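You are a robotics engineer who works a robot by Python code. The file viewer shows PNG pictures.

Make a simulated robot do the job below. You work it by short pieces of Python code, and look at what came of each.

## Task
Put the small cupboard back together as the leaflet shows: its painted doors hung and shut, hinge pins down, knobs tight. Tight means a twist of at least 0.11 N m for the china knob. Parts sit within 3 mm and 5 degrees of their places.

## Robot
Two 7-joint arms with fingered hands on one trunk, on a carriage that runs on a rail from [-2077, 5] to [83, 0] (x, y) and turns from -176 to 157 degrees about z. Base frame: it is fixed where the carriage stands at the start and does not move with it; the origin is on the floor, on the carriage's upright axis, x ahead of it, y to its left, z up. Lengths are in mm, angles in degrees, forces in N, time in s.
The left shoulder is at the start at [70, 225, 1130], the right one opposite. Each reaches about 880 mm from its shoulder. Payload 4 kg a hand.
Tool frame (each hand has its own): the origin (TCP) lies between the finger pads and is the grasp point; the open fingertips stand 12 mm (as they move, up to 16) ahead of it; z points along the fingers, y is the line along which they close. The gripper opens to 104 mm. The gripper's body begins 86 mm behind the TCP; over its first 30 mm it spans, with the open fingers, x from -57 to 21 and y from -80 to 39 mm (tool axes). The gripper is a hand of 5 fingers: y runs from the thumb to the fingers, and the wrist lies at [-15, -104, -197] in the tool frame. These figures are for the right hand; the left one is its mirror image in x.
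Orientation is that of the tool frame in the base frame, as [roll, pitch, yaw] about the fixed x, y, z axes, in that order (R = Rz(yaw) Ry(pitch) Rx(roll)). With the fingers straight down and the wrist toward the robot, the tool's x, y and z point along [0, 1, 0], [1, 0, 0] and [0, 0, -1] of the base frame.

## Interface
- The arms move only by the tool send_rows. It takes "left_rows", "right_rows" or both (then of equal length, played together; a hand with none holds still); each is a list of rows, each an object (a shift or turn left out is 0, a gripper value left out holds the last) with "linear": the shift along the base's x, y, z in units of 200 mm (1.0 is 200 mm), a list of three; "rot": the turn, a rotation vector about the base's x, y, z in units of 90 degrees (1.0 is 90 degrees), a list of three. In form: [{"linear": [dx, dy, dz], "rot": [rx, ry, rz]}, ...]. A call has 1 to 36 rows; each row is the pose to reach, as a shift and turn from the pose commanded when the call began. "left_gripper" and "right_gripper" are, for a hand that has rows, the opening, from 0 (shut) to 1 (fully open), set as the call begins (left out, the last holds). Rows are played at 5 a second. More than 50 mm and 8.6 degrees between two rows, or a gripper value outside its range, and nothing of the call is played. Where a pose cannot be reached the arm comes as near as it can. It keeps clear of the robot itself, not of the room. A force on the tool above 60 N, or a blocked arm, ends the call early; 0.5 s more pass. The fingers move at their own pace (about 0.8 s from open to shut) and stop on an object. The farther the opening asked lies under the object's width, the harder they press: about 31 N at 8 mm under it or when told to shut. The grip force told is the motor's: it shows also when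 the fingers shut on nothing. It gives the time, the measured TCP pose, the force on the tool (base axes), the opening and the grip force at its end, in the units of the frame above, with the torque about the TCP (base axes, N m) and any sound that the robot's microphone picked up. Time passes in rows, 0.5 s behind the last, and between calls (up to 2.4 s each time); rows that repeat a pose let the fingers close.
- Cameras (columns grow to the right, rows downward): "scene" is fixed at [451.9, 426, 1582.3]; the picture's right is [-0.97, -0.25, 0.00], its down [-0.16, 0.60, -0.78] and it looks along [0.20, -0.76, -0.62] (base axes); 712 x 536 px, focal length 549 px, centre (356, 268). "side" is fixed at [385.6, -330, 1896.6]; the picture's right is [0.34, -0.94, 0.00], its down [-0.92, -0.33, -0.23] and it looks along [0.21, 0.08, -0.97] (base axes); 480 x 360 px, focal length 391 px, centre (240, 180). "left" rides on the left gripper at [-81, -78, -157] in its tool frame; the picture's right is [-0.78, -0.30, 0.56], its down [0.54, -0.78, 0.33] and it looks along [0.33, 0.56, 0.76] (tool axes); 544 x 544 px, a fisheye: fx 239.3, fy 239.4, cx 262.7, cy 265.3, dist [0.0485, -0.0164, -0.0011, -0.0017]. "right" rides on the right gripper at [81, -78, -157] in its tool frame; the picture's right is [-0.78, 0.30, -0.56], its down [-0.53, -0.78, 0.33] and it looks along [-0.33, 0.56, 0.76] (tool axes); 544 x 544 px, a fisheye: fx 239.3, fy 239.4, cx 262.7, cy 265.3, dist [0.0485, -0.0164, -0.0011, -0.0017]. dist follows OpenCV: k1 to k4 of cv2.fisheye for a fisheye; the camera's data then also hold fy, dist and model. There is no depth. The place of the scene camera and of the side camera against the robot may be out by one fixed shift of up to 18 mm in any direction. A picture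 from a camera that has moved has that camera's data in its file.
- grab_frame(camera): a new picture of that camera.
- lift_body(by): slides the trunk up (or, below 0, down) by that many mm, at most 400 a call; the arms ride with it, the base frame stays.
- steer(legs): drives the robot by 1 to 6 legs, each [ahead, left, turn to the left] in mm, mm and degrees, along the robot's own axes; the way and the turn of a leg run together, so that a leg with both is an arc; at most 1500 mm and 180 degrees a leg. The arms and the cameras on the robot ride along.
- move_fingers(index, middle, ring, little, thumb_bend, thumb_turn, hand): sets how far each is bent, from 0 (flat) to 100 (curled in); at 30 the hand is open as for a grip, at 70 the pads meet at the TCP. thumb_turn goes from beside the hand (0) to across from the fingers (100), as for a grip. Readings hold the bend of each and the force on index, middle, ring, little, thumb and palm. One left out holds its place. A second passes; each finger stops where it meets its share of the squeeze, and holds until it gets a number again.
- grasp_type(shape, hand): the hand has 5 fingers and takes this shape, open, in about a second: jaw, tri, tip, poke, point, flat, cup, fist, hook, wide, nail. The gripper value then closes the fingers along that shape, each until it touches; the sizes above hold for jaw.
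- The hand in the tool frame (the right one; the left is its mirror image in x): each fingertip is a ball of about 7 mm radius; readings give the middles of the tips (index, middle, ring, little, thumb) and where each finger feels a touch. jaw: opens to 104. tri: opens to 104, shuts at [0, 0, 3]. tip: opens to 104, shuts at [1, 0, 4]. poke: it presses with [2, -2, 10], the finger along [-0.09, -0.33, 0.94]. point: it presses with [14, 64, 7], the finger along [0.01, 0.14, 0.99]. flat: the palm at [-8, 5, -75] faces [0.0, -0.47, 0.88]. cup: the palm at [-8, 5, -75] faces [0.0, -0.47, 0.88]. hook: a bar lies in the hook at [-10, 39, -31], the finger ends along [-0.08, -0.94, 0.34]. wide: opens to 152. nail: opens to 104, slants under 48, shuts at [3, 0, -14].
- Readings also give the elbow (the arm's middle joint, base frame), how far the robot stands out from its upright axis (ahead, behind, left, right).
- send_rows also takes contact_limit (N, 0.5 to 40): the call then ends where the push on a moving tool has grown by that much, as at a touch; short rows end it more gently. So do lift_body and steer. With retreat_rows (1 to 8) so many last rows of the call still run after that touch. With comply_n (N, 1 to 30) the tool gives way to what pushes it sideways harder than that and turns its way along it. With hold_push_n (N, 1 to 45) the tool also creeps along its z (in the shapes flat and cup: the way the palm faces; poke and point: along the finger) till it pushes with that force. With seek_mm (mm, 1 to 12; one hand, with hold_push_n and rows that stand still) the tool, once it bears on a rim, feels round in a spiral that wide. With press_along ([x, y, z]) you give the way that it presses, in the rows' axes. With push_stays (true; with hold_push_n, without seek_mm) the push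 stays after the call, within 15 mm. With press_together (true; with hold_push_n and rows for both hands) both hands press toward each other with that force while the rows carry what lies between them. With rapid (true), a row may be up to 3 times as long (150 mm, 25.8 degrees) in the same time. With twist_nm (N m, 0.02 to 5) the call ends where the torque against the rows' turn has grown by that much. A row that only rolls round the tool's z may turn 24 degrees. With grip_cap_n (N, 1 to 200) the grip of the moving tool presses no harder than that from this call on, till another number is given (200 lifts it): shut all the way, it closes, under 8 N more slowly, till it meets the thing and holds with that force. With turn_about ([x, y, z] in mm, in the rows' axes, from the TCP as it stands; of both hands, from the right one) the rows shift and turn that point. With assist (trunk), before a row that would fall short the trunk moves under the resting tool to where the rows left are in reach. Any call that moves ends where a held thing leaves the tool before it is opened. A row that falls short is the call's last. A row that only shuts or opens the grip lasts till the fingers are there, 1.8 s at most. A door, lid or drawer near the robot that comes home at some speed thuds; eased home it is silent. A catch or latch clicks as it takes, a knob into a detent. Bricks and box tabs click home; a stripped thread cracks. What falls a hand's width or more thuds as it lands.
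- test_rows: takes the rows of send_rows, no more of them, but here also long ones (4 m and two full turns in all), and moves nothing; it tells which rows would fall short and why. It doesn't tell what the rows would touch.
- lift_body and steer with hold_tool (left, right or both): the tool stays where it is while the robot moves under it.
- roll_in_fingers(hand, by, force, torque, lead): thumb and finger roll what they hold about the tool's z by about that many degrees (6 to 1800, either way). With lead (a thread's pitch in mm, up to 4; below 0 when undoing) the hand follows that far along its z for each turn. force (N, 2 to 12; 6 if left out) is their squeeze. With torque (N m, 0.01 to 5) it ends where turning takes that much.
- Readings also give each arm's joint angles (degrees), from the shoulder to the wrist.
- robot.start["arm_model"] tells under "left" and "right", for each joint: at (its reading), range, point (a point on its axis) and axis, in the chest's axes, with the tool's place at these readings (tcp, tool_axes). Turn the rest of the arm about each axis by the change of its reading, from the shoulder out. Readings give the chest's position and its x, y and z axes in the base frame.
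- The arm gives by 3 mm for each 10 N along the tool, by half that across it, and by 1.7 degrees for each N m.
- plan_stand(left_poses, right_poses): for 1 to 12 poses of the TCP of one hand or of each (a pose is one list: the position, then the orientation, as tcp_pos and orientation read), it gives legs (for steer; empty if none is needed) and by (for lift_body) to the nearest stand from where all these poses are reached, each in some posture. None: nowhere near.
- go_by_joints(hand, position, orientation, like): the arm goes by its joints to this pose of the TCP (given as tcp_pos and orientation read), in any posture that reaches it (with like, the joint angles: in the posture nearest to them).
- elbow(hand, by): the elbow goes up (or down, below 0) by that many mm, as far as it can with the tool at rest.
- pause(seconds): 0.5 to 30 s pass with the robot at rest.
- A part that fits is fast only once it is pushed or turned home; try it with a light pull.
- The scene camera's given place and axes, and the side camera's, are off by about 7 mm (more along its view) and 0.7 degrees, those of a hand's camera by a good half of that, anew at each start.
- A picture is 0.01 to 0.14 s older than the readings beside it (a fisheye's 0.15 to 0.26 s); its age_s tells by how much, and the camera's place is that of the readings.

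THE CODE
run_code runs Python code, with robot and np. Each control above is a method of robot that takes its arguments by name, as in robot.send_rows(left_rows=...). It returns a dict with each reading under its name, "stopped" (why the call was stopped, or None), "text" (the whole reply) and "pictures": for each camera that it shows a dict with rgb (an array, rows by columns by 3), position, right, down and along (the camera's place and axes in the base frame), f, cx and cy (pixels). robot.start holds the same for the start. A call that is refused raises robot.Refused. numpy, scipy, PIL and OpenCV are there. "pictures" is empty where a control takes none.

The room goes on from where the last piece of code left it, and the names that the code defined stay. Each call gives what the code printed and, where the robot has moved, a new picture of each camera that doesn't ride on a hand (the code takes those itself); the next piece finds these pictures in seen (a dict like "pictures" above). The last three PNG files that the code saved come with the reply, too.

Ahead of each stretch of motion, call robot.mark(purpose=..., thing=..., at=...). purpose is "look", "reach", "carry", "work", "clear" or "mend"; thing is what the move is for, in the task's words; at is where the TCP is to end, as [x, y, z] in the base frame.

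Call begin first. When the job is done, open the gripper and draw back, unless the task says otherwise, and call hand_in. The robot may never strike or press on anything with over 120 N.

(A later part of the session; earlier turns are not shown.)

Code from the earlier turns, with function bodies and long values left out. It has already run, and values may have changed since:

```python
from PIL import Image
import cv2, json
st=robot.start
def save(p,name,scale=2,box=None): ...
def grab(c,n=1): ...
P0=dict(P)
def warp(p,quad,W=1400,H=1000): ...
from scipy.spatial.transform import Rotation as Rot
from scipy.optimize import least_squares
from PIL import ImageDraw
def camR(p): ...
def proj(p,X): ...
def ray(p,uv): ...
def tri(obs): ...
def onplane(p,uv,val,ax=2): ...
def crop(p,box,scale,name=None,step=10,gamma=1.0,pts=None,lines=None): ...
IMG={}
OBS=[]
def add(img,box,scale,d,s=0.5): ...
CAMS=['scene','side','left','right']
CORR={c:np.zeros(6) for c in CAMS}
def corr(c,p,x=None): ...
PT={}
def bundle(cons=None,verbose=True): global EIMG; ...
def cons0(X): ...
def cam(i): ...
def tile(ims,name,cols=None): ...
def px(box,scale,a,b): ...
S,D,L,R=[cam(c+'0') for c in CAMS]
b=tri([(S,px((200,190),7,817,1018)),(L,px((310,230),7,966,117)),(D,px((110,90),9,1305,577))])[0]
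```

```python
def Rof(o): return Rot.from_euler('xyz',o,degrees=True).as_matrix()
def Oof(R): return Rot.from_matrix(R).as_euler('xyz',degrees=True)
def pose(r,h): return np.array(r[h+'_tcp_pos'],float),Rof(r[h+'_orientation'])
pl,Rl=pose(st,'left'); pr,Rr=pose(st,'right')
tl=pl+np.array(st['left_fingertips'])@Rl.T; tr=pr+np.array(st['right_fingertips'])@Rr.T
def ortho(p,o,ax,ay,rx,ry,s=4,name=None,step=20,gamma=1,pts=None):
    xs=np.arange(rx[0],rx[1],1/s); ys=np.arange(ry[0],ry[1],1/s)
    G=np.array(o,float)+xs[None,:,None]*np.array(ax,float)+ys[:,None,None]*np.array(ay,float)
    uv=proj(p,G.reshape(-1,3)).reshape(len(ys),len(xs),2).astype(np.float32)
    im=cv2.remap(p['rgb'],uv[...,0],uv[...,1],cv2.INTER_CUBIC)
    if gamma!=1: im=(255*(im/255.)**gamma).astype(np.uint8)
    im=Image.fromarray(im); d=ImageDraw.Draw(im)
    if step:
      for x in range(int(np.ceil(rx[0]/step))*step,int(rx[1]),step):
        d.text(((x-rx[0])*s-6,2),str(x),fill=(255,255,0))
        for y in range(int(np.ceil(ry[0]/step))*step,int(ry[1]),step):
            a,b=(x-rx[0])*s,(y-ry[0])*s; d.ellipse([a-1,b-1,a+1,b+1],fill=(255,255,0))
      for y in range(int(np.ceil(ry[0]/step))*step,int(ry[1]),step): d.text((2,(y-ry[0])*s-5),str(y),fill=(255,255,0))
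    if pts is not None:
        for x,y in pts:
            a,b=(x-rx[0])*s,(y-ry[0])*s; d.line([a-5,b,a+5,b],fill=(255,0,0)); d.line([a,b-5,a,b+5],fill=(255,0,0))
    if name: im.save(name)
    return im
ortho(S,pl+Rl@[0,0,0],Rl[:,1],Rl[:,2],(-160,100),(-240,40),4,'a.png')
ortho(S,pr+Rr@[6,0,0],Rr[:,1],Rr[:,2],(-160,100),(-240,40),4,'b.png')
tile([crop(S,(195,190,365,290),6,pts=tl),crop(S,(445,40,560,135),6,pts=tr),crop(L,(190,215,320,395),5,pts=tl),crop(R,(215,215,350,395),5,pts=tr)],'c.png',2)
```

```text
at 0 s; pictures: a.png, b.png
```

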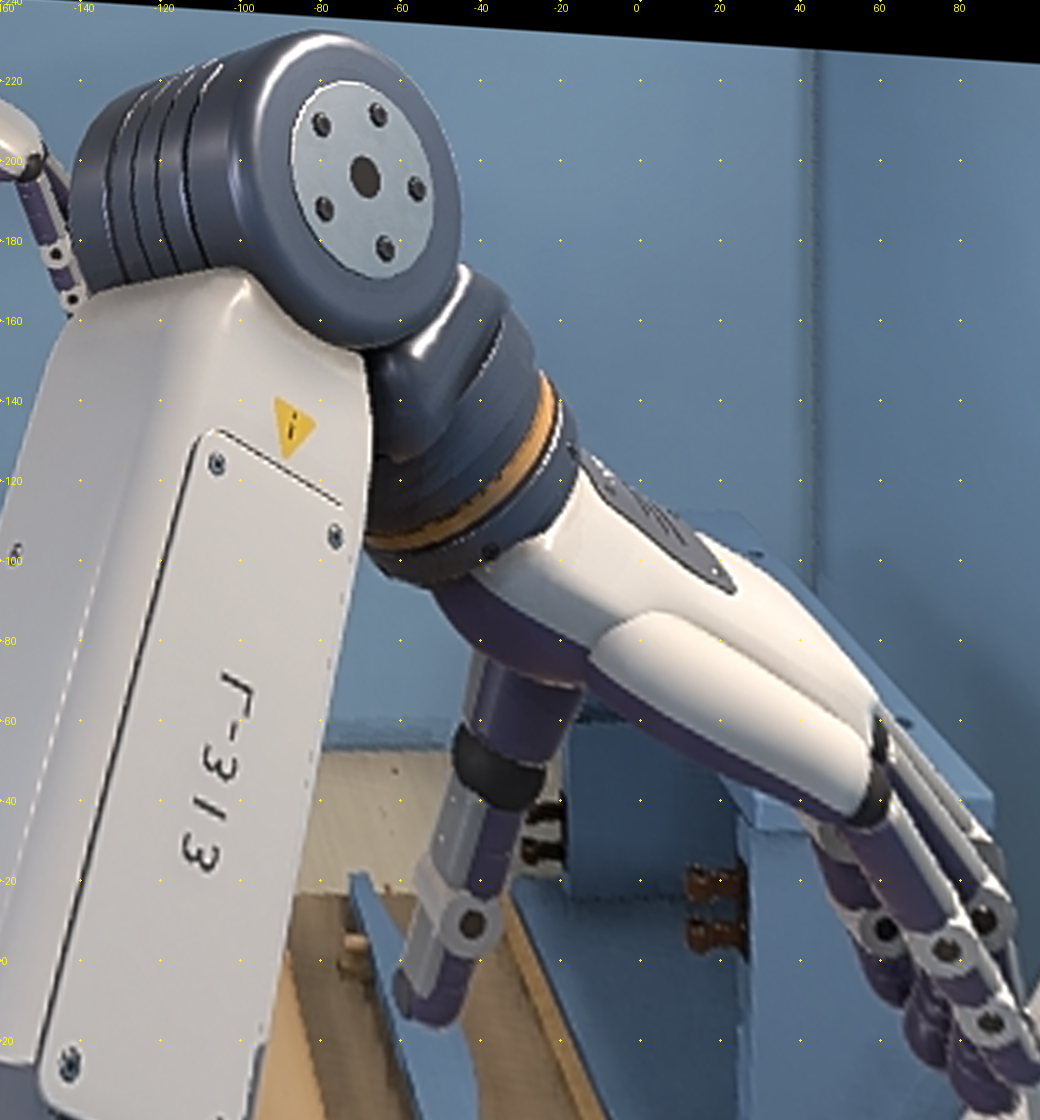

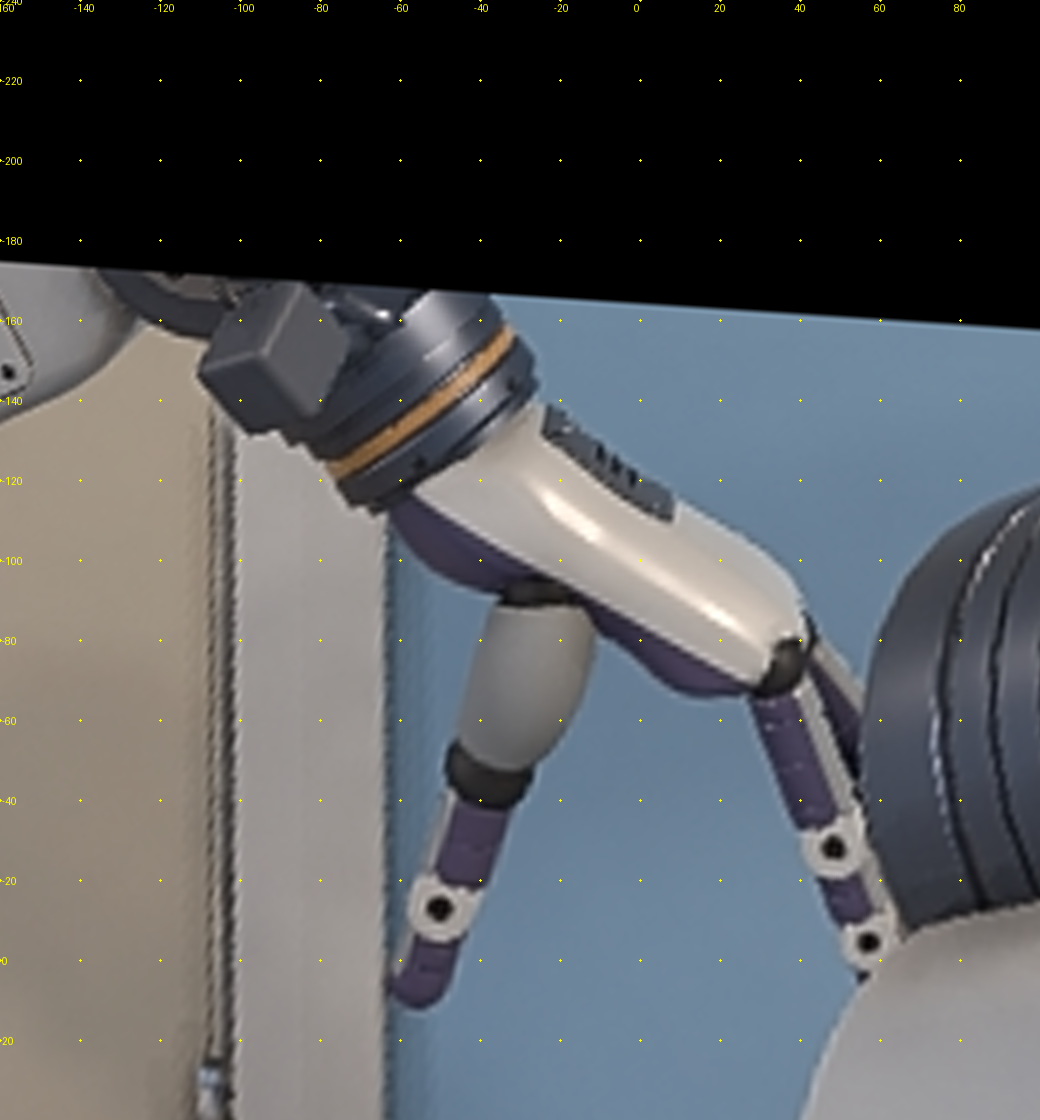

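View /workdir/runs/start0/c.png

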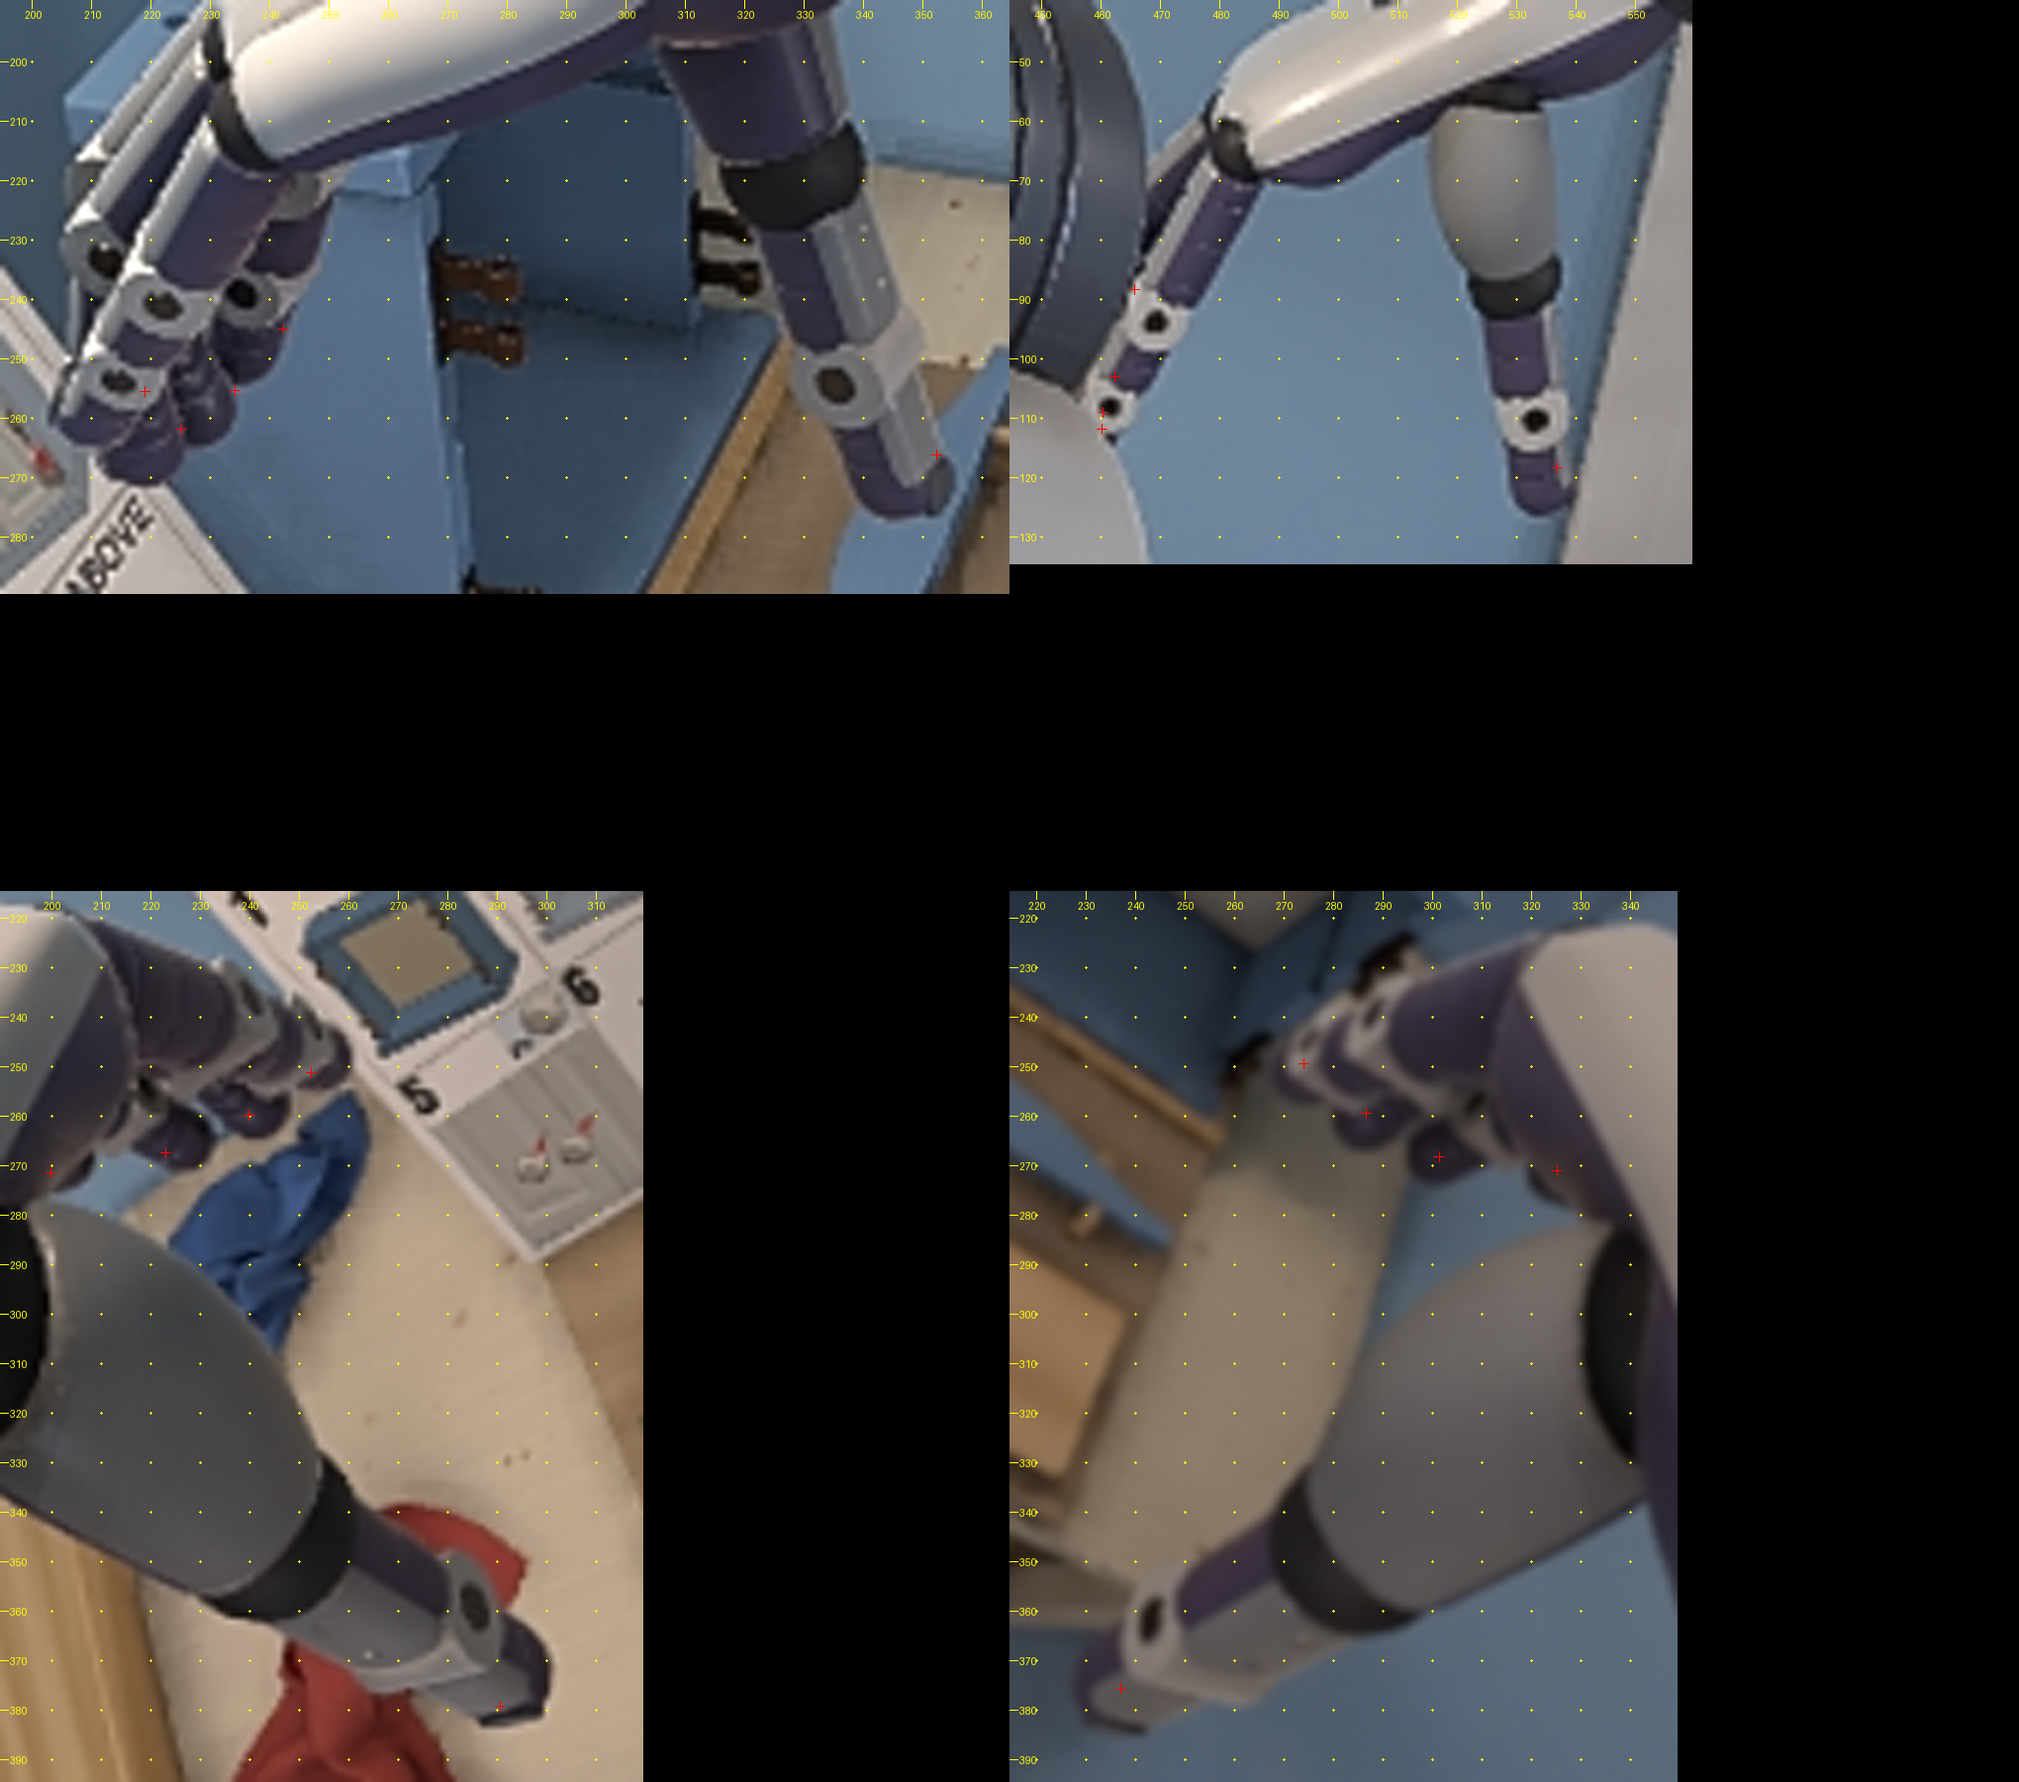

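```python
KOBS=[]
def addk(img,box,scale,lst,s=1.0):
    for X,(a,b) in lst: KOBS.append((img,np.array(X,float),px(box,scale,a,b),s))
nomR=np.array([[6,59,3],[-11,59,4],[-28,60,0],[-43,57,-19],[0,-60,2]],float); nomL=nomR*[-1,1,1]
tl=pl+(.5*nomL+.5*np.array(st['left_fingertips']))@Rl.T; tr=pr+(.5*nomR+.5*np.array(st['right_fingertips']))@Rr.T
addk('scene0',(195,190),6,[(tl[0],(250,350)),(tl[1],(200,411)),(tl[2],(146,451)),(tl[3],(90,411)),(tl[4],(903,483))],1.5)
addk('scene0',(445,40),6,[(tr[4],(536,493))],1.0)
addk('left0',(190,215),5,[(tl[0],(318,1066-900)),(tl[1],(258,1114-900)),(tl[2],(183,1147-900)),(tl[4],(509,1692-900))],1.5)
addk('right0',(215,215),5,[(tr[0],(1320-1020,1080-900)),(tr[1],(1381-1020,1127-900)),(tr[2],(1457-1020,1162-900)),(tr[4],(1133-1020,1700-900))],1.5)
def bundle(cons=None,verbose=True):
    global EIMG
    from collections import Counter
    cnt=Counter(o[1] for o in OBS); names=[k for k in cnt if cnt[k]>1]
    for k in names:
        if k not in PT: PT[k]=tri([(corr(*IMG[o[0]]),o[2]) for o in OBS if o[1]==k])[0]
    grp={i:[o for o in OBS if o[0]==i and o[1] in names] for i in IMG}; kg={i:[o for o in KOBS if o[0]==i] for i in IMG}
    ims=[i for i in IMG if grp[i] or kg[i]]
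    him=[i for i in ims if IMG[i][0] in('left','right')]
    idx={k:j for j,k in enumerate(names)}; n0=24+6*len(him)
    UV={i:np.array([o[2] for o in grp[i]+kg[i]]) for i in ims}; SG={i:np.array([o[3] for o in grp[i]+kg[i]])[:,None] for i in ims}
    KX={i:np.array([o[1] for o in kg[i]]).reshape(-1,3) for i in ims}; IX={i:[idx[o[1]] for o in grp[i]] for i in ims}
    def un(x): return {c:x[6*i:6*i+6] for i,c in enumerate(CAMS)},{i:x[24+6*j:30+6*j] for j,i in enumerate(him)},x[n0:].reshape(-1,3)
    cache={}
    def res(x,parts=False):
        C,E,X=un(x); r=[];pp={}
        for i in ims:
            c,p=IMG[i]; v=C[c]+(E[i] if i in E else 0); XX=np.vstack([X[IX[i]],KX[i]]); key=v.tobytes()+XX.tobytes()
            ch=cache.setdefault(i,{})
            if key not in ch:
                if len(ch)>400: ch.clear()
                ch[key]=proj(corr(c,p,v),XX)-UV[i]
            e=ch[key]; pp[i]=e; r.append((e/SG[i]).ravel())
        if parts: return pp
        for c in CAMS:
            r.append(C[c]/(np.array([12,12,14,.6,.6,.6]) if c in('scene','side') else np.array([2.5,2.5,3.5,.35,.35,.35])))
        for i in him: r.append(E[i]/np.array([.5,.5,.5,.1,.1,.1]))
        if cons: r.append(np.array(cons({k:X[idx[k]] for k in names})))
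        return np.concatenate(r)
    x0=np.concatenate([CORR[c] for c in CAMS]+[EIMG.get(i,np.zeros(6)) for i in him]+[PT[k] for k in names])
    s=least_squares(res,x0,loss='soft_l1',f_scale=1.5,x_scale='jac',max_nfev=25)
    C,E,X=un(s.x); CORR.update({c:C[c].copy() for c in C}); EIMG={i:E[i].copy() for i in E}
    cov=np.linalg.inv(s.jac.T@s.jac); sd=np.sqrt(np.diag(cov))[n0:].reshape(-1,3)
    for k in names: PT[k]=X[idx[k]].copy()
    pp=res(s.x,True)
    for c in CAMS: print(c,CORR[c])
    for i in ims:
        print(i,'rms %.2f'%np.sqrt((pp[i]**2).mean()),EIMG.get(i,''),[(o[1] if isinstance(o[1],str) else 'K',e.round(1).tolist()) for o,e in zip(grp[i]+kg[i],pp[i]) if np.abs(e).max()>1.3])
    if verbose:
        for k in names:
            if verbose is True or k in verbose: print(k,PT[k].round(1),sd[idx[k]].round(1))
bundle(cons0)
AM=st['arm_model']
def fk(h,q,full=False):
    m=AM[h]; R=np.eye(3); t=np.zeros(3); pts=[];axs=[]
    for i in range(7):
        p=np.array(m['point'][i]); a=np.array(m['axis'][i]); a=a/np.linalg.norm(a)
        pts.append(R@p+t); axs.append(R@a)
        th=np.radians(q[i]-m['at'][i]); K=np.array([[0,-a[2],a[1]],[a[2],0,-a[0]],[-a[1],a[0],0]])
        Ri=np.eye(3)+np.sin(th)*K+(1-np.cos(th))*K@K
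        t=R@(p-Ri@p)+t; R=R@Ri
    T=R@np.array(m['tcp'])+t; RT=R@np.array(m['tool_axes']).T
    return (T,RT,np.array(pts),np.array(axs)) if full else (T,RT)
def Rz(a): return Rot.from_euler('z',a,degrees=True).as_matrix()
def Ry(a): return Rot.from_euler('y',a,degrees=True).as_matrix()
def Rx(a): return Rot.from_euler('x',a,degrees=True).as_matrix()
def ik(h,p,R,stand,q0,w=0.02):
    c=np.array([stand[0],0,stand[2]]); Rc=Rz(stand[1]); p=Rc.T@(np.array(p)-c); R=Rc.T@R
    rg=np.array(AM[h]['range']); q0=np.clip(q0,rg[:,0]+.5,rg[:,1]-.5)
    def f(q):
        T,RT=fk(h,q); return np.r_[T-p,Rot.from_matrix(RT@R.T).as_rotvec()*200,w*(q-q0)]
    s=least_squares(f,q0,bounds=(rg[:,0],rg[:,1]),max_nfev=60)
    T,RT,pts,ax=fk(h,s.x,True)
    return s.x,np.linalg.norm(s.fun[:6]),pts@Rc.T+c
print(fk('right',AM['right']['at']))
```

```text
scene [ -0.09 -11.69  10.16  -0.66  -0.45   0.65]
side [ 6.16 -0.18 -5.24  0.13 -0.13  0.36]
left [-1.27  2.38 -4.93  0.35 -0.01  0.27]
right [-0.42  0.37 -4.62  0.04  0.13 -0.  ]
scene0 rms 0.37  [('K', [2.0, 0.6])]
side0 rms 0.16  []
left0 rms 0.21 [-0.05  0.08 -0.07  0.02 -0.    0.02] []
right0 rms 0.31 [-0.02  0.01 -0.07  0.    0.01 -0.  ] []
LDtl [738.2  74.1 856.9] [1.9 1.7 2.8]
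LDtr [737.6 -34.  856.9] [2.  1.5 2.8]
LDbr [537.1 -33.7 856.8] [1.5 1.3 2.8]
LDbl [537.4  74.1 856.9] [1.7 1.7 2.8]
RDtl [737.9 -70.4 856.9] [2.  1.5 2.8]
RDtr [ 737.7 -178.4  856.9] [2.  1.5 2.8]
RDbr [ 536.8 -178.4  856.9] [1.5 1.4 2.8]
RDbl [537.1 -70.3 856.9] [1.5 1.3 2.8]
p1 [ 682.4 -281.3  873.6] [1.9 1.5 2.9]
p2 [ 642.3 -281.8  873.6] [1.7 1.5 2.9]
p3 [ 602.3 -281.5  873.6] [1.6 1.4 2.9]
p4 [ 562.5 -281.4  873.6] [1.5 1.4 2.9]
kA [ 616.1 -221.3  855.4] [1.7 1.4 3.1]
LDs [632.8 -14.6 866.5] [1.6 1.4 3. ]
RDs [632.5 -89.3 865.9] [1.6 1.4 3.1]
TBL [ 910.3 -319.6 1075.5] [2.4 1.6 2.1]
TBR [ 910.9 -568.3 1075.5] [3.1 2.3 2.1]
TFR [ 803.3 -568.7 1075.5] [2.6 2.2 2.1]
TFL [ 802.8 -318.2 1075.4] [2.  1.4 2.1]
hL [ 898.5 -369.2 1075.5] [2.5 1.7 2.1]
hR [ 898.6 -519.1 1075.4] [2.8 2.1 2.1]
kB [ 740.4 -367.2  856. ] [2.3 1.9 3.6]
Cbl [ 675.1 -330.8  853.4] [2.  1.8 3.6]
Ctl [ 686.9 -329.8  853.4] [2.1 1.8 3.6]
Cbr [ 675.2 -573.1  853.4] [2.5 2.8 3.6]
Ctr [ 687.  -572.9  853.4] [2.5 2.8 3.6]
Sfl [ 625.  -338.6  857.3] [1.8 1.7 3.2]
Sfr [ 624.8 -563.9  857.3] [2.4 2.6 3.3]
Snl [ 527.6 -339.2  857.3] [1.6 1.7 3.3]
LU1 [ 781.1 -329.3 1034.1] [2.  1.7 2.5]
LU2 [ 780.1 -328.5 1012. ] [2.5 3.1 3.6]
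LL1 [ 780.9 -329.4  906.4] [2.3 1.9 3.3]
LL2 [ 780.8 -329.9  882.2] [2.8 3.4 4.7]
RL1 [ 780.6 -558.   908.7] [3.  2.9 4.6]
(array([ 447. , -436.7,  119.4]), array([[ 0.,  1.,  0.],
       [ 1.,  0.,  0.],
       [ 0.,  0., -1.]]))
at 0 s; pictures: none, as the robot has not moved
```

```python
R0=np.array([[0,1,0],[1,0,0],[0,0,-1.]])      # fingers down, wrist toward the robot
RD1=Rz(-90)@R0                                 # fingers down, thumb on the left (right hand)
RH=Ry(-90)@RD1                                 # handshake
print(RD1.round(2),RH.round(2))
keys=[('shelf pick',(576,-451,855),Ry(-6)@R0),('shelf in',(785,-443,958),Ry(-6)@R0),('shelf push',(800,-443,958),Ry(-45)@R0),
('RD pick',(637,-124,856),RD1),('RD place',(792,-498,952),RH),('LD pick',(637,20,856),RD1),('LD place',(792,-389,952),RH),
('pin pick',(642,-281,874),Ry(-45)@RD1),('pin LU',(781,-329,1045),Rz(-15)@Ry(-45)@RD1),('pin LL',(781,-329,915),Rz(-15)@Ry(-45)@RD1),('pin RU',(781,-558,1045),Rz(25)@Ry(-45)@RD1),('pin RL',(781,-558,915),Rz(25)@Ry(-45)@RD1),
('knob pick',(616,-221,856),Rz(-45)@R0),('knob pick2',(740,-367,856),Rz(-45)@R0),('knob',(765,-463,950),Rx(60)@RH),('crest',(898,-444,1095),Ry(-10)@R0)]
def swivels(h,p,R,stand,n=14,seed=0):
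    rng=np.random.default_rng(seed); rg=np.array(AM[h]['range']); out=[]
    for i in range(n):
        q0=rng.uniform(rg[:,0]*.8,rg[:,1]*.8); q0[3]=70
        q,e,pts=ik(h,p,R,stand,q0,w=0.002)
        if e<1: out.append((q,pts))
    return out
for stand in [(83,0,1130),(83,10,1200)]:
    print(stand); q=np.array(AM['right']['at'])
    for n,p,R_ in keys:
        q2,e,pts=ik('right',p,R_,stand,q)
        print('%-10s e=%5.1f'%(n,e),q2.round(0),'elbow',pts[3].round(0),'wrist',pts[5].round(0))
        if e<1: q=q2
print(robot.plan_stand(right_poses=[list(map(float,p))+Oof(R_).tolist() for n,p,R_ in keys[:12]])['text'])
```

```text
[[ 1.  0.  0.]
 [ 0. -1.  0.]
 [ 0.  0. -1.]] [[ 0.  0.  1.]
 [ 0. -1.  0.]
 [ 1.  0. -0.]]
(83, 0, 1130)
shelf pick e=  0.0 [-18.  74.  14. 114.  57. -51.  25.] elbow [ 143. -553. 1037.] wrist [ 452. -466. 1040.]
shelf in   e=  0.0 [ 55.  42. -18.  72.  44. -77.   0.] elbow [ 375. -446.  997.] wrist [ 661. -458. 1143.]
shelf push e=  0.0 [ 27.  38.   1.  88.  41. -34.  -4.] elbow [ 292. -433.  899.] wrist [ 587. -458. 1024.]
RD pick    e= 33.2 [  31.  -23.  -10.   89.  -61. -115.   76.] elbow [331. -89. 873.] wrist [ 602.  -31. 1035.]
RD place   e=  0.0 [ 46. -17.  60.  86.  20. -19.  24.] elbow [ 398. -142.  908.] wrist [ 595. -394.  937.]
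LD pick    e= 75.6 [  34.  -23.  -28.   77.  -42. -115.  100.] elbow [343. -84. 885.] wrist [ 582.   83. 1018.]
LD place   e=  0.1 [ 33. -23.  38.  92. -36. -15.  88.] elbow [ 338. -104.  871.] wrist [ 595. -285.  937.]
pin pick   e=  0.0 [ 12. -23.   6. 120. -53. -75.  81.] elbow [237. -94. 827.] wrist [ 492. -177. 1003.]
pin LU     e=  0.0 [ 55. -15.  11.  85. -64. -91.  90.] elbow [ 433. -142.  955.] wrist [ 663. -189. 1174.]
pin LL     e=  0.0 [ 41. -15.  11.  84. -62. -81. 101.] elbow [ 384. -142.  894.] wrist [ 663. -189. 1044.]
pin RU     e=  0.0 [ 58.  17.  34.  77.  -3. -80.  37.] elbow [ 435. -337.  976.] wrist [ 601. -527. 1174.]
pin RL     e=  0.0 [ 46.  14.  39.  75.   1. -67.  34.] elbow [ 398. -317.  912.] wrist [ 601. -527. 1044.]
knob pick  e=  0.0 [  23.   -7.   -7.  114.  -35. -110.   33.] elbow [ 305. -181.  828.] wrist [ 532. -158. 1053.]
knob pick2 e=  0.0 [ 40.   6.   7.  85. -21. -94.  29.] elbow [ 386. -261.  885.] wrist [ 656. -304. 1053.]
knob       e=  0.0 [ 50. -17.  55.  99. -14. -66. 102.] elbow [ 412. -139.  925.] wrist [ 568. -398. 1033.]
crest      e=  3.7 [100.  19.  22.   7.  -7. -61. -25.] elbow [ 464. -344. 1201.] wrist [ 756. -457. 1269.]
(83, 10, 1200)
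shelf pick e=  0.0 [-37.  52.  35. 113.  52. -51.  12.] elbow [ 133. -499. 1030.] wrist [ 452. -466. 1040.]
shelf in   e=  0.0 [-64. 108.  45.  79.  85. -31.  23.] elbow [ 358. -504. 1239.] wrist [ 661. -458. 1143.]
shelf push e=  0.1 [-66. 105.  27.  89. -50. -35. 156.] elbow [ 342. -514. 1223.] wrist [ 587. -458. 1024.]
RD pick    e= 71.0 [-66. 147.  39. 107.  90. -71. 165.] elbow [ 490. -334. 1305.] wrist [ 590. -106. 1103.]
RD place   e=  0.0 [  6.  35.   6.  84. -50. -39. 172.] elbow [ 274. -393.  926.] wrist [ 595. -394.  937.]
LD pick    e= 38.1 [  30.  -23.  -13.   76.  -52. -115.  100.] elbow [336. -45. 940.] wrist [ 603.  105. 1036.]
LD place   e=  0.0 [  9.  25.  -1.  92. -56. -49. 167.] elbow [ 281. -340.  899.] wrist [ 595. -285.  937.]
pin pick   e=  0.0 [  0.  21. -10. 121. -31. -95. 121.] elbow [ 234. -323.  882.] wrist [ 492. -177. 1003.]
pin LU     e=  0.0 [  41.   20.   -9.   96.  -32. -110.  110.] elbow [ 433. -281.  971.] wrist [ 663. -189. 1174.]
pin LL     e=  0.0 [ 29.  18.  -9.  89. -33. -97. 123.] elbow [ 379. -280.  925.] wrist [ 663. -189. 1044.]
pin RU     e=  0.0 [ 25.  46.  25.  84.  26. -71.  62.] elbow [ 348. -436.  999.] wrist [ 601. -527. 1174.]
pin RL     e=  0.0 [ 16.  38.  27.  77.  25. -54.  60.] elbow [ 317. -408.  954.] wrist [ 601. -527. 1044.]
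knob pick  e=  0.0 [  13.   24.  -15.  118.   -9. -111.   65.] elbow [ 304. -323.  899.] wrist [ 532. -158. 1053.]
knob pick2 e=  0.0 [ 25.  33.  -5.  90.   3. -91.  53.] elbow [ 359. -366.  949.] wrist [ 656. -304. 1053.]
knob       e=  0.0 [ 29.  -2.  50. 100.   1. -63. 117.] elbow [ 364. -184.  908.] wrist [ 568. -398. 1033.]
crest      e=  0.0 [ 72.  32.  12.  44.  16. -76. -22.] elbow [ 498. -340. 1131.] wrist [ 761. -459. 1271.]
solution.py:74: UserWarning: Gimbal lock detected. Setting third angle to zero since it is not possible to uniquely determine all angles.
legs: [[83.2, -0.2, 0.0], [0.0, 0.0, 15.0]]
by: 0.0
at 0 s; pictures: scene, side
```

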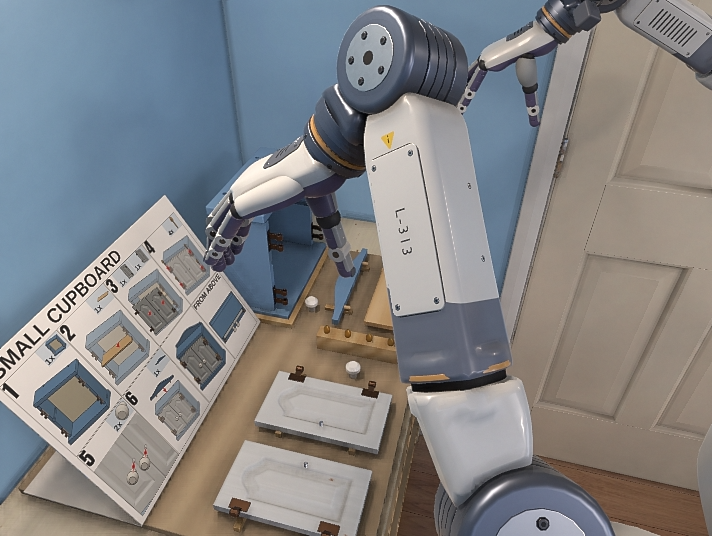

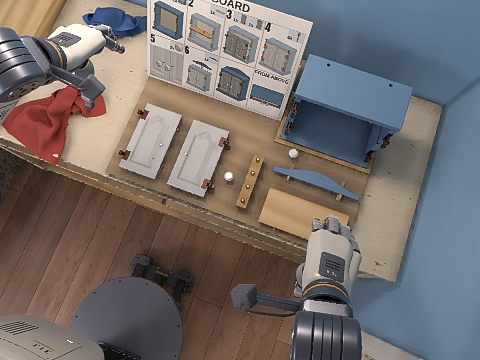

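```python
import warnings; warnings.filterwarnings('ignore')
def rv(a,th):
    K=np.array([[0,-a[2],a[1]],[a[2],0,-a[0]],[-a[1],a[0],0]]); return np.eye(3)+np.sin(th)*K+(1-np.cos(th))*K@K
Z={}
for h in ['left','right']:
    T,RT,pts,ax=fk(h,np.zeros(7),True); Z[h]=dict(T=T,RT=RT,pts=pts,ax=ax,w=RT.T@(pts[5]-T))
    print(h,T.round(0),RT.round(2).tolist(),pts.round(0).tolist(),ax.round(2).tolist(),Z[h]['w'])
def sub1(a,u,v):
    u=u-a*(a@u); v=v-a*(a@v); return np.arctan2(a@np.cross(u,v),u@v)
def eul3(ax,R):
    a,b,c=ax; v=R@c; out=[]
    A=a@(c-b*(b@c)); B=a@np.cross(b,c); C=a@v-(a@b)*(b@c); r=np.hypot(A,B)
    if abs(C)>r: return out
    for s in (1,-1):
        t2=np.arctan2(B,A)+s*np.arccos(C/r); t1=sub1(a,rv(b,t2)@c,v)
        M=(rv(a,t1)@rv(b,t2)).T@R; t3=sub1(c,b,M@b)
        out.append((np.degrees([t1,t2,t3])+180)%360-180)
    return out
def allik(h,p,R,stand,dpsi=6):
    z=Z[h]; c=np.array([stand[0],0,stand[2]]); Rc=Rz(stand[1]); p=Rc.T@(np.array(p,float)-c); R=Rc.T@R
    Sh=z['pts'][1]; W=p+R@z['w']; d=np.linalg.norm(W-Sh); rg=np.array(AM[h]['range'])
    if 'tab' not in z:
        qs=np.arange(2,144.1,.5); ds=np.array([np.linalg.norm(z['pts'][3]+rv(z['ax'][3],np.radians(q))@(z['pts'][5]-z['pts'][3])-Sh) for q in qs]); k=ds.argmax(); z['tab']=(ds[k:][::-1],qs[k:][::-1])
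    if d>z['tab'][0][-1] or d<z['tab'][0][0]: return []
    q4=np.interp(d,*z['tab']); R4=rv(z['ax'][3],np.radians(q4)); w0=z['pts'][3]+R4@(z['pts'][5]-z['pts'][3])-Sh
    n=(W-Sh)/d; u=w0/np.linalg.norm(w0); k=np.cross(u,n); Ra=rv(k/np.linalg.norm(k),np.arccos(np.clip(u@n,-1,1)))
    out=[]
    for psi in np.arange(0,360,dpsi):
        Ru=rv(n,np.radians(psi))@Ra
        for s in eul3(z['ax'][:3],Ru):
            if (s<rg[:3,0]).any() or (s>rg[:3,1]).any(): continue
            for w in eul3(z['ax'][4:],(Ru@R4).T@R@z['RT'].T):
                q=np.r_[s,q4,w]; m=np.minimum(q-rg[:,0],rg[:,1]-q).min()
                if m>0: out.append((m,q,Rc@(Sh+Ru@(z['pts'][3]-Sh))+c))
    return out
def best(h,p,R,stand):
    o=[x for x in allik(h,p,R,stand,10) if x[1][0]>-45]
    return max(o,key=lambda x:x[0]) if o else None
RD2=Rz(90)@R0; RH2=Ry(-90)@RD2
for h,n,p,R_ in [('right','RD R1',(637,-124,856),RD1),('right','LD R1',(637,20,856),RD1),('right','RD R2',(637,-124,856),RD2),('right','LD R2',(637,20,856),RD2),('right','RDpl R1',(792,-498,952),RH),('right','LDpl R1',(792,-389,952),RH),('right','RDpl R2',(792,-498,952),RH2),('right','LDpl R2',(792,-389,952),RH2),('left','LD L2',(637,20,856),RD1),('left','LDpl L2',(792,-389,952),RH),('left','LD L1',(637,20,856),RD2),('left','LDpl L1',(792,-389,952),RH2)]:
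    print(h,n)
    for zt in (1130,1250,1370):
        print('  ',zt,' '.join('%3d:%3s'%(hd,(lambda b:'-' if b is None else int(b[0]))(best(h,p,R_,(83,hd,zt)))) for hd in (-60,-45,-30,-15,0,15,30,45)))
```

```text
left [  35.  210. -880.] [[0.0, 0.8, -0.6], [1.0, 0.0, 0.0], [0.0, -0.6, -0.8]] [[70.0, 155.0, 0.0], [70.0, 225.0, 0.0], [70.0, 225.0, -102.0], [90.0, 225.0, -340.0], [70.0, 225.0, -442.0], [70.0, 225.0, -660.0], [70.0, 225.0, -715.0]] [[0.0, -1.0, 0.0], [1.0, 0.0, -0.0], [0.0, 0.0, 1.0], [-0.0, -1.0, -0.0], [0.0, -0.0, 1.0], [0.0, -1.0, -0.0], [-0.0, -0.0, 1.0]] [  14.97 -104.44 -197.22]
right [  35. -210. -880.] [[0.0, 0.8, -0.6], [1.0, -0.0, 0.0], [-0.0, -0.6, -0.8]] [[70.0, -155.0, 0.0], [70.0, -225.0, 0.0], [70.0, -225.0, -102.0], [90.0, -225.0, -340.0], [70.0, -225.0, -442.0], [70.0, -225.0, -660.0], [70.0, -225.0, -715.0]] [[0.0, -1.0, 0.0], [-1.0, 0.0, 0.0], [-0.0, -0.0, -1.0], [-0.0, -1.0, 0.0], [-0.0, 0.0, -1.0], [-0.0, -1.0, -0.0], [0.0, -0.0, -1.0]] [ -15.01 -104.36 -197.32]
right RD R1
   1130 -60:  - -45:  - -30:  - -15: 13   0: 19  15: 15  30: 14  45: 21
   1250 -60:  - -45:  - -30:  - -15: 13   0: 22  15: 22  30: 21  45: 15
   1370 -60:  - -45:  - -30:  - -15:  2   0: 25  15: 25  30: 27  45: 34
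right LD R1
   1130 -60:  - -45:  - -30:  - -15:  -   0: 10  15: 19  30: 14  45: 14
   1250 -60:  - -45:  - -30:  - -15:  -   0: 10  15: 19  30: 21  45: 21
   1370 -60:  - -45:  - -30:  - -15:  -   0:  -  15: 24  30: 25  45: 27
right RD R2
   1130 -60:  - -45:  - -30: 14 -15: 41   0: 50  15: 42  30: 33  45: 28
   1250 -60:  - -45:  - -30:  7 -15: 36   0: 56  15: 51  30: 42  45: 37
   1370 -60:  - -45:  - -30:  - -15: 25   0: 52  15: 66  30: 58  45: 43
right LD R2
   1130 -60:  - -45:  - -30:  - -15: 23   0: 46  15: 46  30: 33  45: 24
   1250 -60:  - -45:  - -30:  - -15: 19   0: 43  15: 54  30: 42  45: 33
   1370 -60:  - -45:  - -30:  - -15:  2   0: 35  15: 57  30: 58  45: 50
right RDpl R1
   1130 -60:  - -45:  - -30: 29 -15: 32   0: 34  15: 41  30: 43  45: 43
   1250 -60:  - -45:  - -30:  - -15: 43   0: 49  15: 48  30: 45  45: 41
   1370 -60:  - -45:  - -30:  - -15:  -   0: 33  15: 49  30: 54  45: 45
right LDpl R1
   1130 -60:  - -45:  - -30: 24 -15: 31   0: 35  15: 33  30: 33  45: 31
   1250 -60:  - -45:  - -30: 16 -15: 37   0: 46  15: 45  30: 45  45: 37
   1370 -60:  - -45:  - -30:  - -15:  -   0: 44  15: 54  30: 54  45: 42
right RDpl R2
   1130 -60:  - -45:  - -30:  - -15: 31   0: 53  15: 60  30: 45  45: 32
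   1250 -60:  - -45:  - -30:  - -15:  -   0: 29  15: 42  30: 43  45: 31
   1370 -60:  - -45:  - -30:  - -15:  -   0:  -  15:  -  30:  -  45:  -
right LDpl R2
   1130 -60:  - -45:  - -30: 31 -15: 59   0: 67  15: 58  30: 51  45: 42
   1250 -60:  - -45:  - -30:  - -15: 39   0: 58  15: 68  30: 52  45: 41
   1370 -60:  - -45:  - -30:  - -15:  -   0: 20  15: 39  30: 44  45: 38
left LD L2
   1130 -60: 21 -45: 24 -30: 32 -15: 44   0: 52  15: 28  30:  2  45:  -
   1250 -60: 31 -45: 33 -30: 41 -15: 52   0: 48  15: 25  30:  -  45:  -
   1370 -60: 37 -45: 50 -30: 57 -15: 62   0: 40  15: 12  30:  -  45:  -
left LDpl L2
   1130 -60: 47 -45: 55 -30: 32 -15:  5   0:  -  15:  -  30:  -  45:  -
   1250 -60: 61 -45: 48 -30: 24 -15:  -   0:  -  15:  -  30:  -  45:  -
   1370 -60: 56 -45: 33 -30:  - -15:  -   0:  -  15:  -  30:  -  45:  -
left LD L1
   1130 -60: 20 -45:  7 -30: 16 -15: 15   0: 15  15:  -  30:  -  45:  -
   1250 -60: 18 -45: 17 -30: 20 -15: 22   0: 15  15:  -  30:  -  45:  -
   1370 -60: 32 -45: 27 -30: 25 -15: 24   0: 10  15:  -  30:  -  45:  -
left LDpl L1
   1130 -60: 17 -45:  - -30:  - -15:  -   0:  -  15:  -  30:  -  45:  -
   1250 -60:  - -45:  - -30:  - -15:  -   0:  -  15:  -  30:  -  45:  -
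   1370 -60:  - -45:  - -30:  - -15:  -   0:  -  15:  -  30:  -  45:  -
at 0 s; pictures: none, as the robot has not moved
```

```python
def show(h,n,p,R_,stand,k=3):
    o=[x for x in allik(h,p,R_,stand,6) if x[1][0]>-60 and x[0]>4]
    for sg in (-1,1):
        oo=[x for x in o if np.sign(x[1][5])==sg]
        if not oo: continue
        oo.sort(key=lambda x:x[1][1]); b=max(oo,key=lambda x:x[0])
        print('%-10s'%n,sg,' | '.join('m%d %s e%s'%(x[0],x[1].round().astype(int).tolist(),x[2].round().astype(int).tolist()) for x in (oo[0],b,oo[-1])))
for stand in [(83,15,1230)]:
    for n,p,R_ in keys+[('pinpickv',(642,-281,874),Rz(20)@Ry(-45)@RD1),('knobv',(616,-221,856),R0),('knobv2',(740,-367,856),R0)]: show('right',n,p,R_,stand)
```

```text
shelf pick -1 m15 [41, -1, 90, 111, 1, -99, -78] e[428, -153, 973] | m33 [-8, 16, 54, 111, 39, -79, -27] e[202, -313, 909] | m5 [144, 141, -139, 111, 51, -54, 0] e[132, -451, 1013]
shelf pick 1 m4 [17, 3, 72, 111, -160, 95, 127] e[321, -204, 909] | m30 [-25, 116, -45, 111, 133, 29, -12] e[359, -482, 1347] | m8 [-58, 138, -40, 111, 129, 52, 18] e[477, -374, 1346]
shelf in   -1 m27 [78, 5, 92, 81, -37, -76, -78] e[540, -161, 1161] | m62 [17, 71, -11, 81, 62, -52, 13] e[343, -495, 1127] | m4 [-52, 143, -27, 81, -88, -20, -114] e[475, -348, 1381]
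shelf in   1 m20 [78, 5, 92, 81, 143, 76, 102] e[540, -161, 1161] | m31 [97, 9, 113, 81, 126, 61, 87] e[548, -182, 1261] | m4 [-52, 143, -27, 81, 92, 20, 66] e[475, -348, 1381]
shelf push -1 m24 [56, 1, 91, 88, 26, -75, -89] e[487, -154, 1039] | m55 [1, 34, 30, 88, 56, -27, -27] e[283, -383, 953] | m4 [-56, 107, 4, 88, -53, -45, 167] e[382, -490, 1269]
shelf push 1 m10 [56, 1, 91, 88, -154, 75, 91] e[487, -154, 1039] | m40 [47, 86, -81, 88, 123, 31, -29] e[328, -517, 1204] | m6 [-60, 127, -14, 88, 137, 61, 5] e[455, -419, 1314]
RD pick    -1 m4 [87, 33, -117, 93, 77, -98, 168] e[537, -289, 1206] | m6 [77, 36, -103, 93, 69, -107, 165] e[526, -305, 1163] | m4 [72, 37, -95, 93, 64, -111, 163] e[518, -310, 1141]
RD pick    1 m6 [102, 23, -141, 93, -86, 80, -11] e[544, -232, 1280] | m21 [91, 31, -123, 93, -99, 94, -11] e[540, -277, 1226] | m4 [72, 37, -95, 93, -116, 111, -17] e[518, -310, 1141]
RD place   -1 m16 [46, -6, 88, 83, 59, -28, -17] e[442, -118, 995] | m38 [53, 73, -97, 83, -25, -72, -134] e[380, -484, 1158] | m38 [53, 73, -97, 83, -25, -72, -134] e[380, -484, 1158]
RD place   1 m9 [46, -6, 88, 83, -121, 28, 163] e[442, -118, 995] | m42 [4, 23, 25, 83, 121, 26, -14] e[282, -325, 922] | m8 [53, 73, -97, 83, 155, 72, 46] e[380, -484, 1158]
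LD pick    -1 m4 [100, -2, -143, 73, 112, -81, 166] e[529, -91, 1272] | m4 [98, 1, -138, 73, 107, -84, 168] e[535, -105, 1260] | m4 [77, 13, -101, 73, 73, -110, 168] e[538, -170, 1148]
LD pick    1 m4 [100, -2, -143, 73, -68, 81, -14] e[529, -91, 1272] | m20 [90, 8, -123, 73, -87, 95, -11] e[544, -140, 1217] | m5 [77, 13, -101, 73, -107, 110, -12] e[538, -170, 1148]
LD place   -1 m4 [67, -19, 112, 91, 63, -40, -46] e[472, -33, 1093] | m28 [52, 66, -93, 91, -23, -85, -144] e[408, -458, 1132] | m28 [52, 66, -93, 91, -23, -85, -144] e[408, -458, 1132]
LD place   1 m4 [67, -19, 112, 91, -117, 40, 134] e[472, -33, 1093] | m44 [2, 24, 6, 91, 120, 47, -8] e[277, -329, 923] | m6 [52, 66, -93, 91, 157, 85, 36] e[408, -458, 1132]
pin pick   -1 m7 [-2, -16, 21, 120, -46, -65, 94] e[194, -115, 900] | m23 [-7, 4, 7, 120, -40, -80, 110] e[196, -230, 891] | m8 [73, 63, -116, 120, 19, -100, -164] e[439, -444, 1172]
pin pick   1 m7 [-2, -16, 21, 120, 134, 65, -86] e[194, -115, 900] | m23 [-7, 4, 7, 120, 140, 80, -70] e[196, -230, 891] | m6 [82, 61, -127, 120, -158, 98, 21] e[455, -432, 1193]
pin LU     -1 m6 [45, -16, 37, 99, -70, -73, 84] e[424, -55, 1009] | m22 [37, -1, 19, 99, -56, -90, 93] e[421, -145, 969] | m4 [80, 61, -87, 99, 33, -108, 167] e[455, -432, 1200]
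pin LU     1 m5 [119, -18, 141, 99, -45, 16, -2] e[468, -34, 1376] | m22 [37, -1, 19, 99, 124, 90, -87] e[421, -145, 969] | m7 [-52, 139, 21, 99, -115, 79, 12] e[475, -353, 1376]
pin LL     -1 m4 [36, -19, 44, 91, -70, -59, 98] e[381, -53, 975] | m29 [23, 7, 11, 91, -46, -85, 114] e[365, -203, 927] | m4 [49, 54, -64, 91, 15, -102, 167] e[438, -412, 1096]
pin LL     1 m4 [36, -19, 44, 91, 110, 59, -82] e[381, -53, 975] | m29 [23, 7, 11, 91, 134, 85, -66] e[365, -203, 927] | m12 [70, 57, -95, 91, -151, 97, 0] e[465, -413, 1160]
pin RU     -1 m36 [78, 13, 89, 85, -27, -68, -11] e[542, -212, 1161] | m59 [-7, 65, 28, 85, 42, -54, 83] e[291, -500, 1094] | m6 [-42, 140, -41, 85, -49, -23, -80] e[444, -372, 1406]
pin RU     1 m7 [82, 13, 92, 85, 150, 66, 165] e[546, -211, 1182] | m35 [64, 96, -77, 85, -129, 33, -68] e[287, -531, 1240] | m6 [-42, 140, -41, 85, 131, 23, 100] e[444, -372, 1406]
pin RL     -1 m36 [59, 13, 91, 76, -9, -60, -10] e[504, -222, 1062] | m67 [1, 46, 28, 76, 31, -45, 69] e[296, -436, 1001] | m6 [-60, 125, -19, 76, -32, -26, -109] e[450, -427, 1308]
pin RL     1 m4 [77, 17, 111, 76, 159, 55, 149] e[539, -231, 1152] | m19 [-9, 63, 12, 76, -145, 35, -86] e[284, -494, 1078] | m6 [-60, 125, -19, 76, 148, 26, 71] e[450, -427, 1308]
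knob pick  -1 m7 [9, -16, 19, 119, -39, -88, 27] e[252, -99, 907] | m25 [83, 61, -116, 119, 40, -87, 131] e[455, -433, 1199] | m21 [62, 64, -91, 119, 34, -93, 123] e[429, -446, 1150]
knob pick  1 m7 [9, -16, 19, 119, 141, 88, -153] e[252, -99, 907] | m23 [83, 61, -116, 119, -140, 87, -49] e[455, -433, 1199] | m17 [62, 64, -91, 119, -146, 93, -57] e[429, -446, 1150]
knob pick2 -1 m5 [67, -18, 91, 91, -56, -47, -20] e[480, -40, 1100] | m46 [65, 70, -88, 91, 41, -69, 98] e[409, -469, 1173] | m46 [65, 70, -88, 91, 41, -69, 98] e[409, -469, 1173]
knob pick2 1 m5 [67, -18, 91, 91, 124, 47, 160] e[480, -40, 1100] | m28 [88, 68, -118, 91, -134, 63, -75] e[427, -460, 1215] | m24 [65, 70, -88, 91, -139, 69, -82] e[409, -469, 1173]
knob       -1 m13 [54, -9, 88, 100, -3, -61, 77] e[465, -94, 1032] | m43 [-13, 78, -10, 100, 7, -44, -127] e[297, -519, 1154] | m7 [-59, 137, -18, 100, -9, -46, -38] e[481, -371, 1340]
crest      -1 m38 [96, 15, 91, 52, -56, -64, -61] e[547, -220, 1261] | m49 [67, 57, -31, 52, 57, -64, -4] e[459, -422, 1170] | m5 [-52, 141, -14, 52, -157, -27, -45] e[477, -351, 1375]
crest      1 m38 [96, 15, 91, 52, 124, 64, 119] e[547, -220, 1261] | m39 [103, 16, 105, 52, 110, 57, 115] e[541, -227, 1299] | m5 [-52, 141, -14, 52, 23, 27, 135] e[477, -351, 1375]
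pinpickv   -1 m6 [-3, -17, 32, 124, -16, -57, 62] e[185, -116, 901] | m19 [-10, -3, 22, 124, -18, -61, 80] e[166, -201, 892] | m8 [7, 71, -44, 124, -5, -81, 164] e[318, -498, 1110]
knobv      -1 m5 [12, -18, 37, 123, -6, -87, -28] e[264, -89, 913] | m21 [2, 0, 22, 123, 4, -87, -6] e[238, -199, 891] | m7 [-58, 140, 1, 123, 8, -42, 145] e[489, -351, 1352]
knobv      1 m4 [-6, 40, -1, 123, -160, 78, -144] e[257, -412, 969] | m10 [20, 73, -47, 123, -154, 63, -107] e[341, -497, 1129] | m9 [58, 77, -90, 123, -154, 58, -96] e[371, -495, 1180]
knobv2     -1 m15 [64, -8, 89, 90, -29, -74, -73] e[496, -95, 1079] | m54 [8, 57, -6, 90, 45, -58, 21] e[325, -463, 1049] | m6 [-59, 132, -4, 90, -13, -10, 158] e[472, -392, 1329]
knobv2     1 m12 [64, -8, 89, 90, 151, 74, 107] e[496, -95, 1079] | m39 [67, 78, -93, 90, -125, 34, -132] e[371, -496, 1194] | m6 [-60, 136, -8, 90, 150, 12, 0] e[483, -372, 1335]
at 0 s; pictures: none, as the robot has not moved
```

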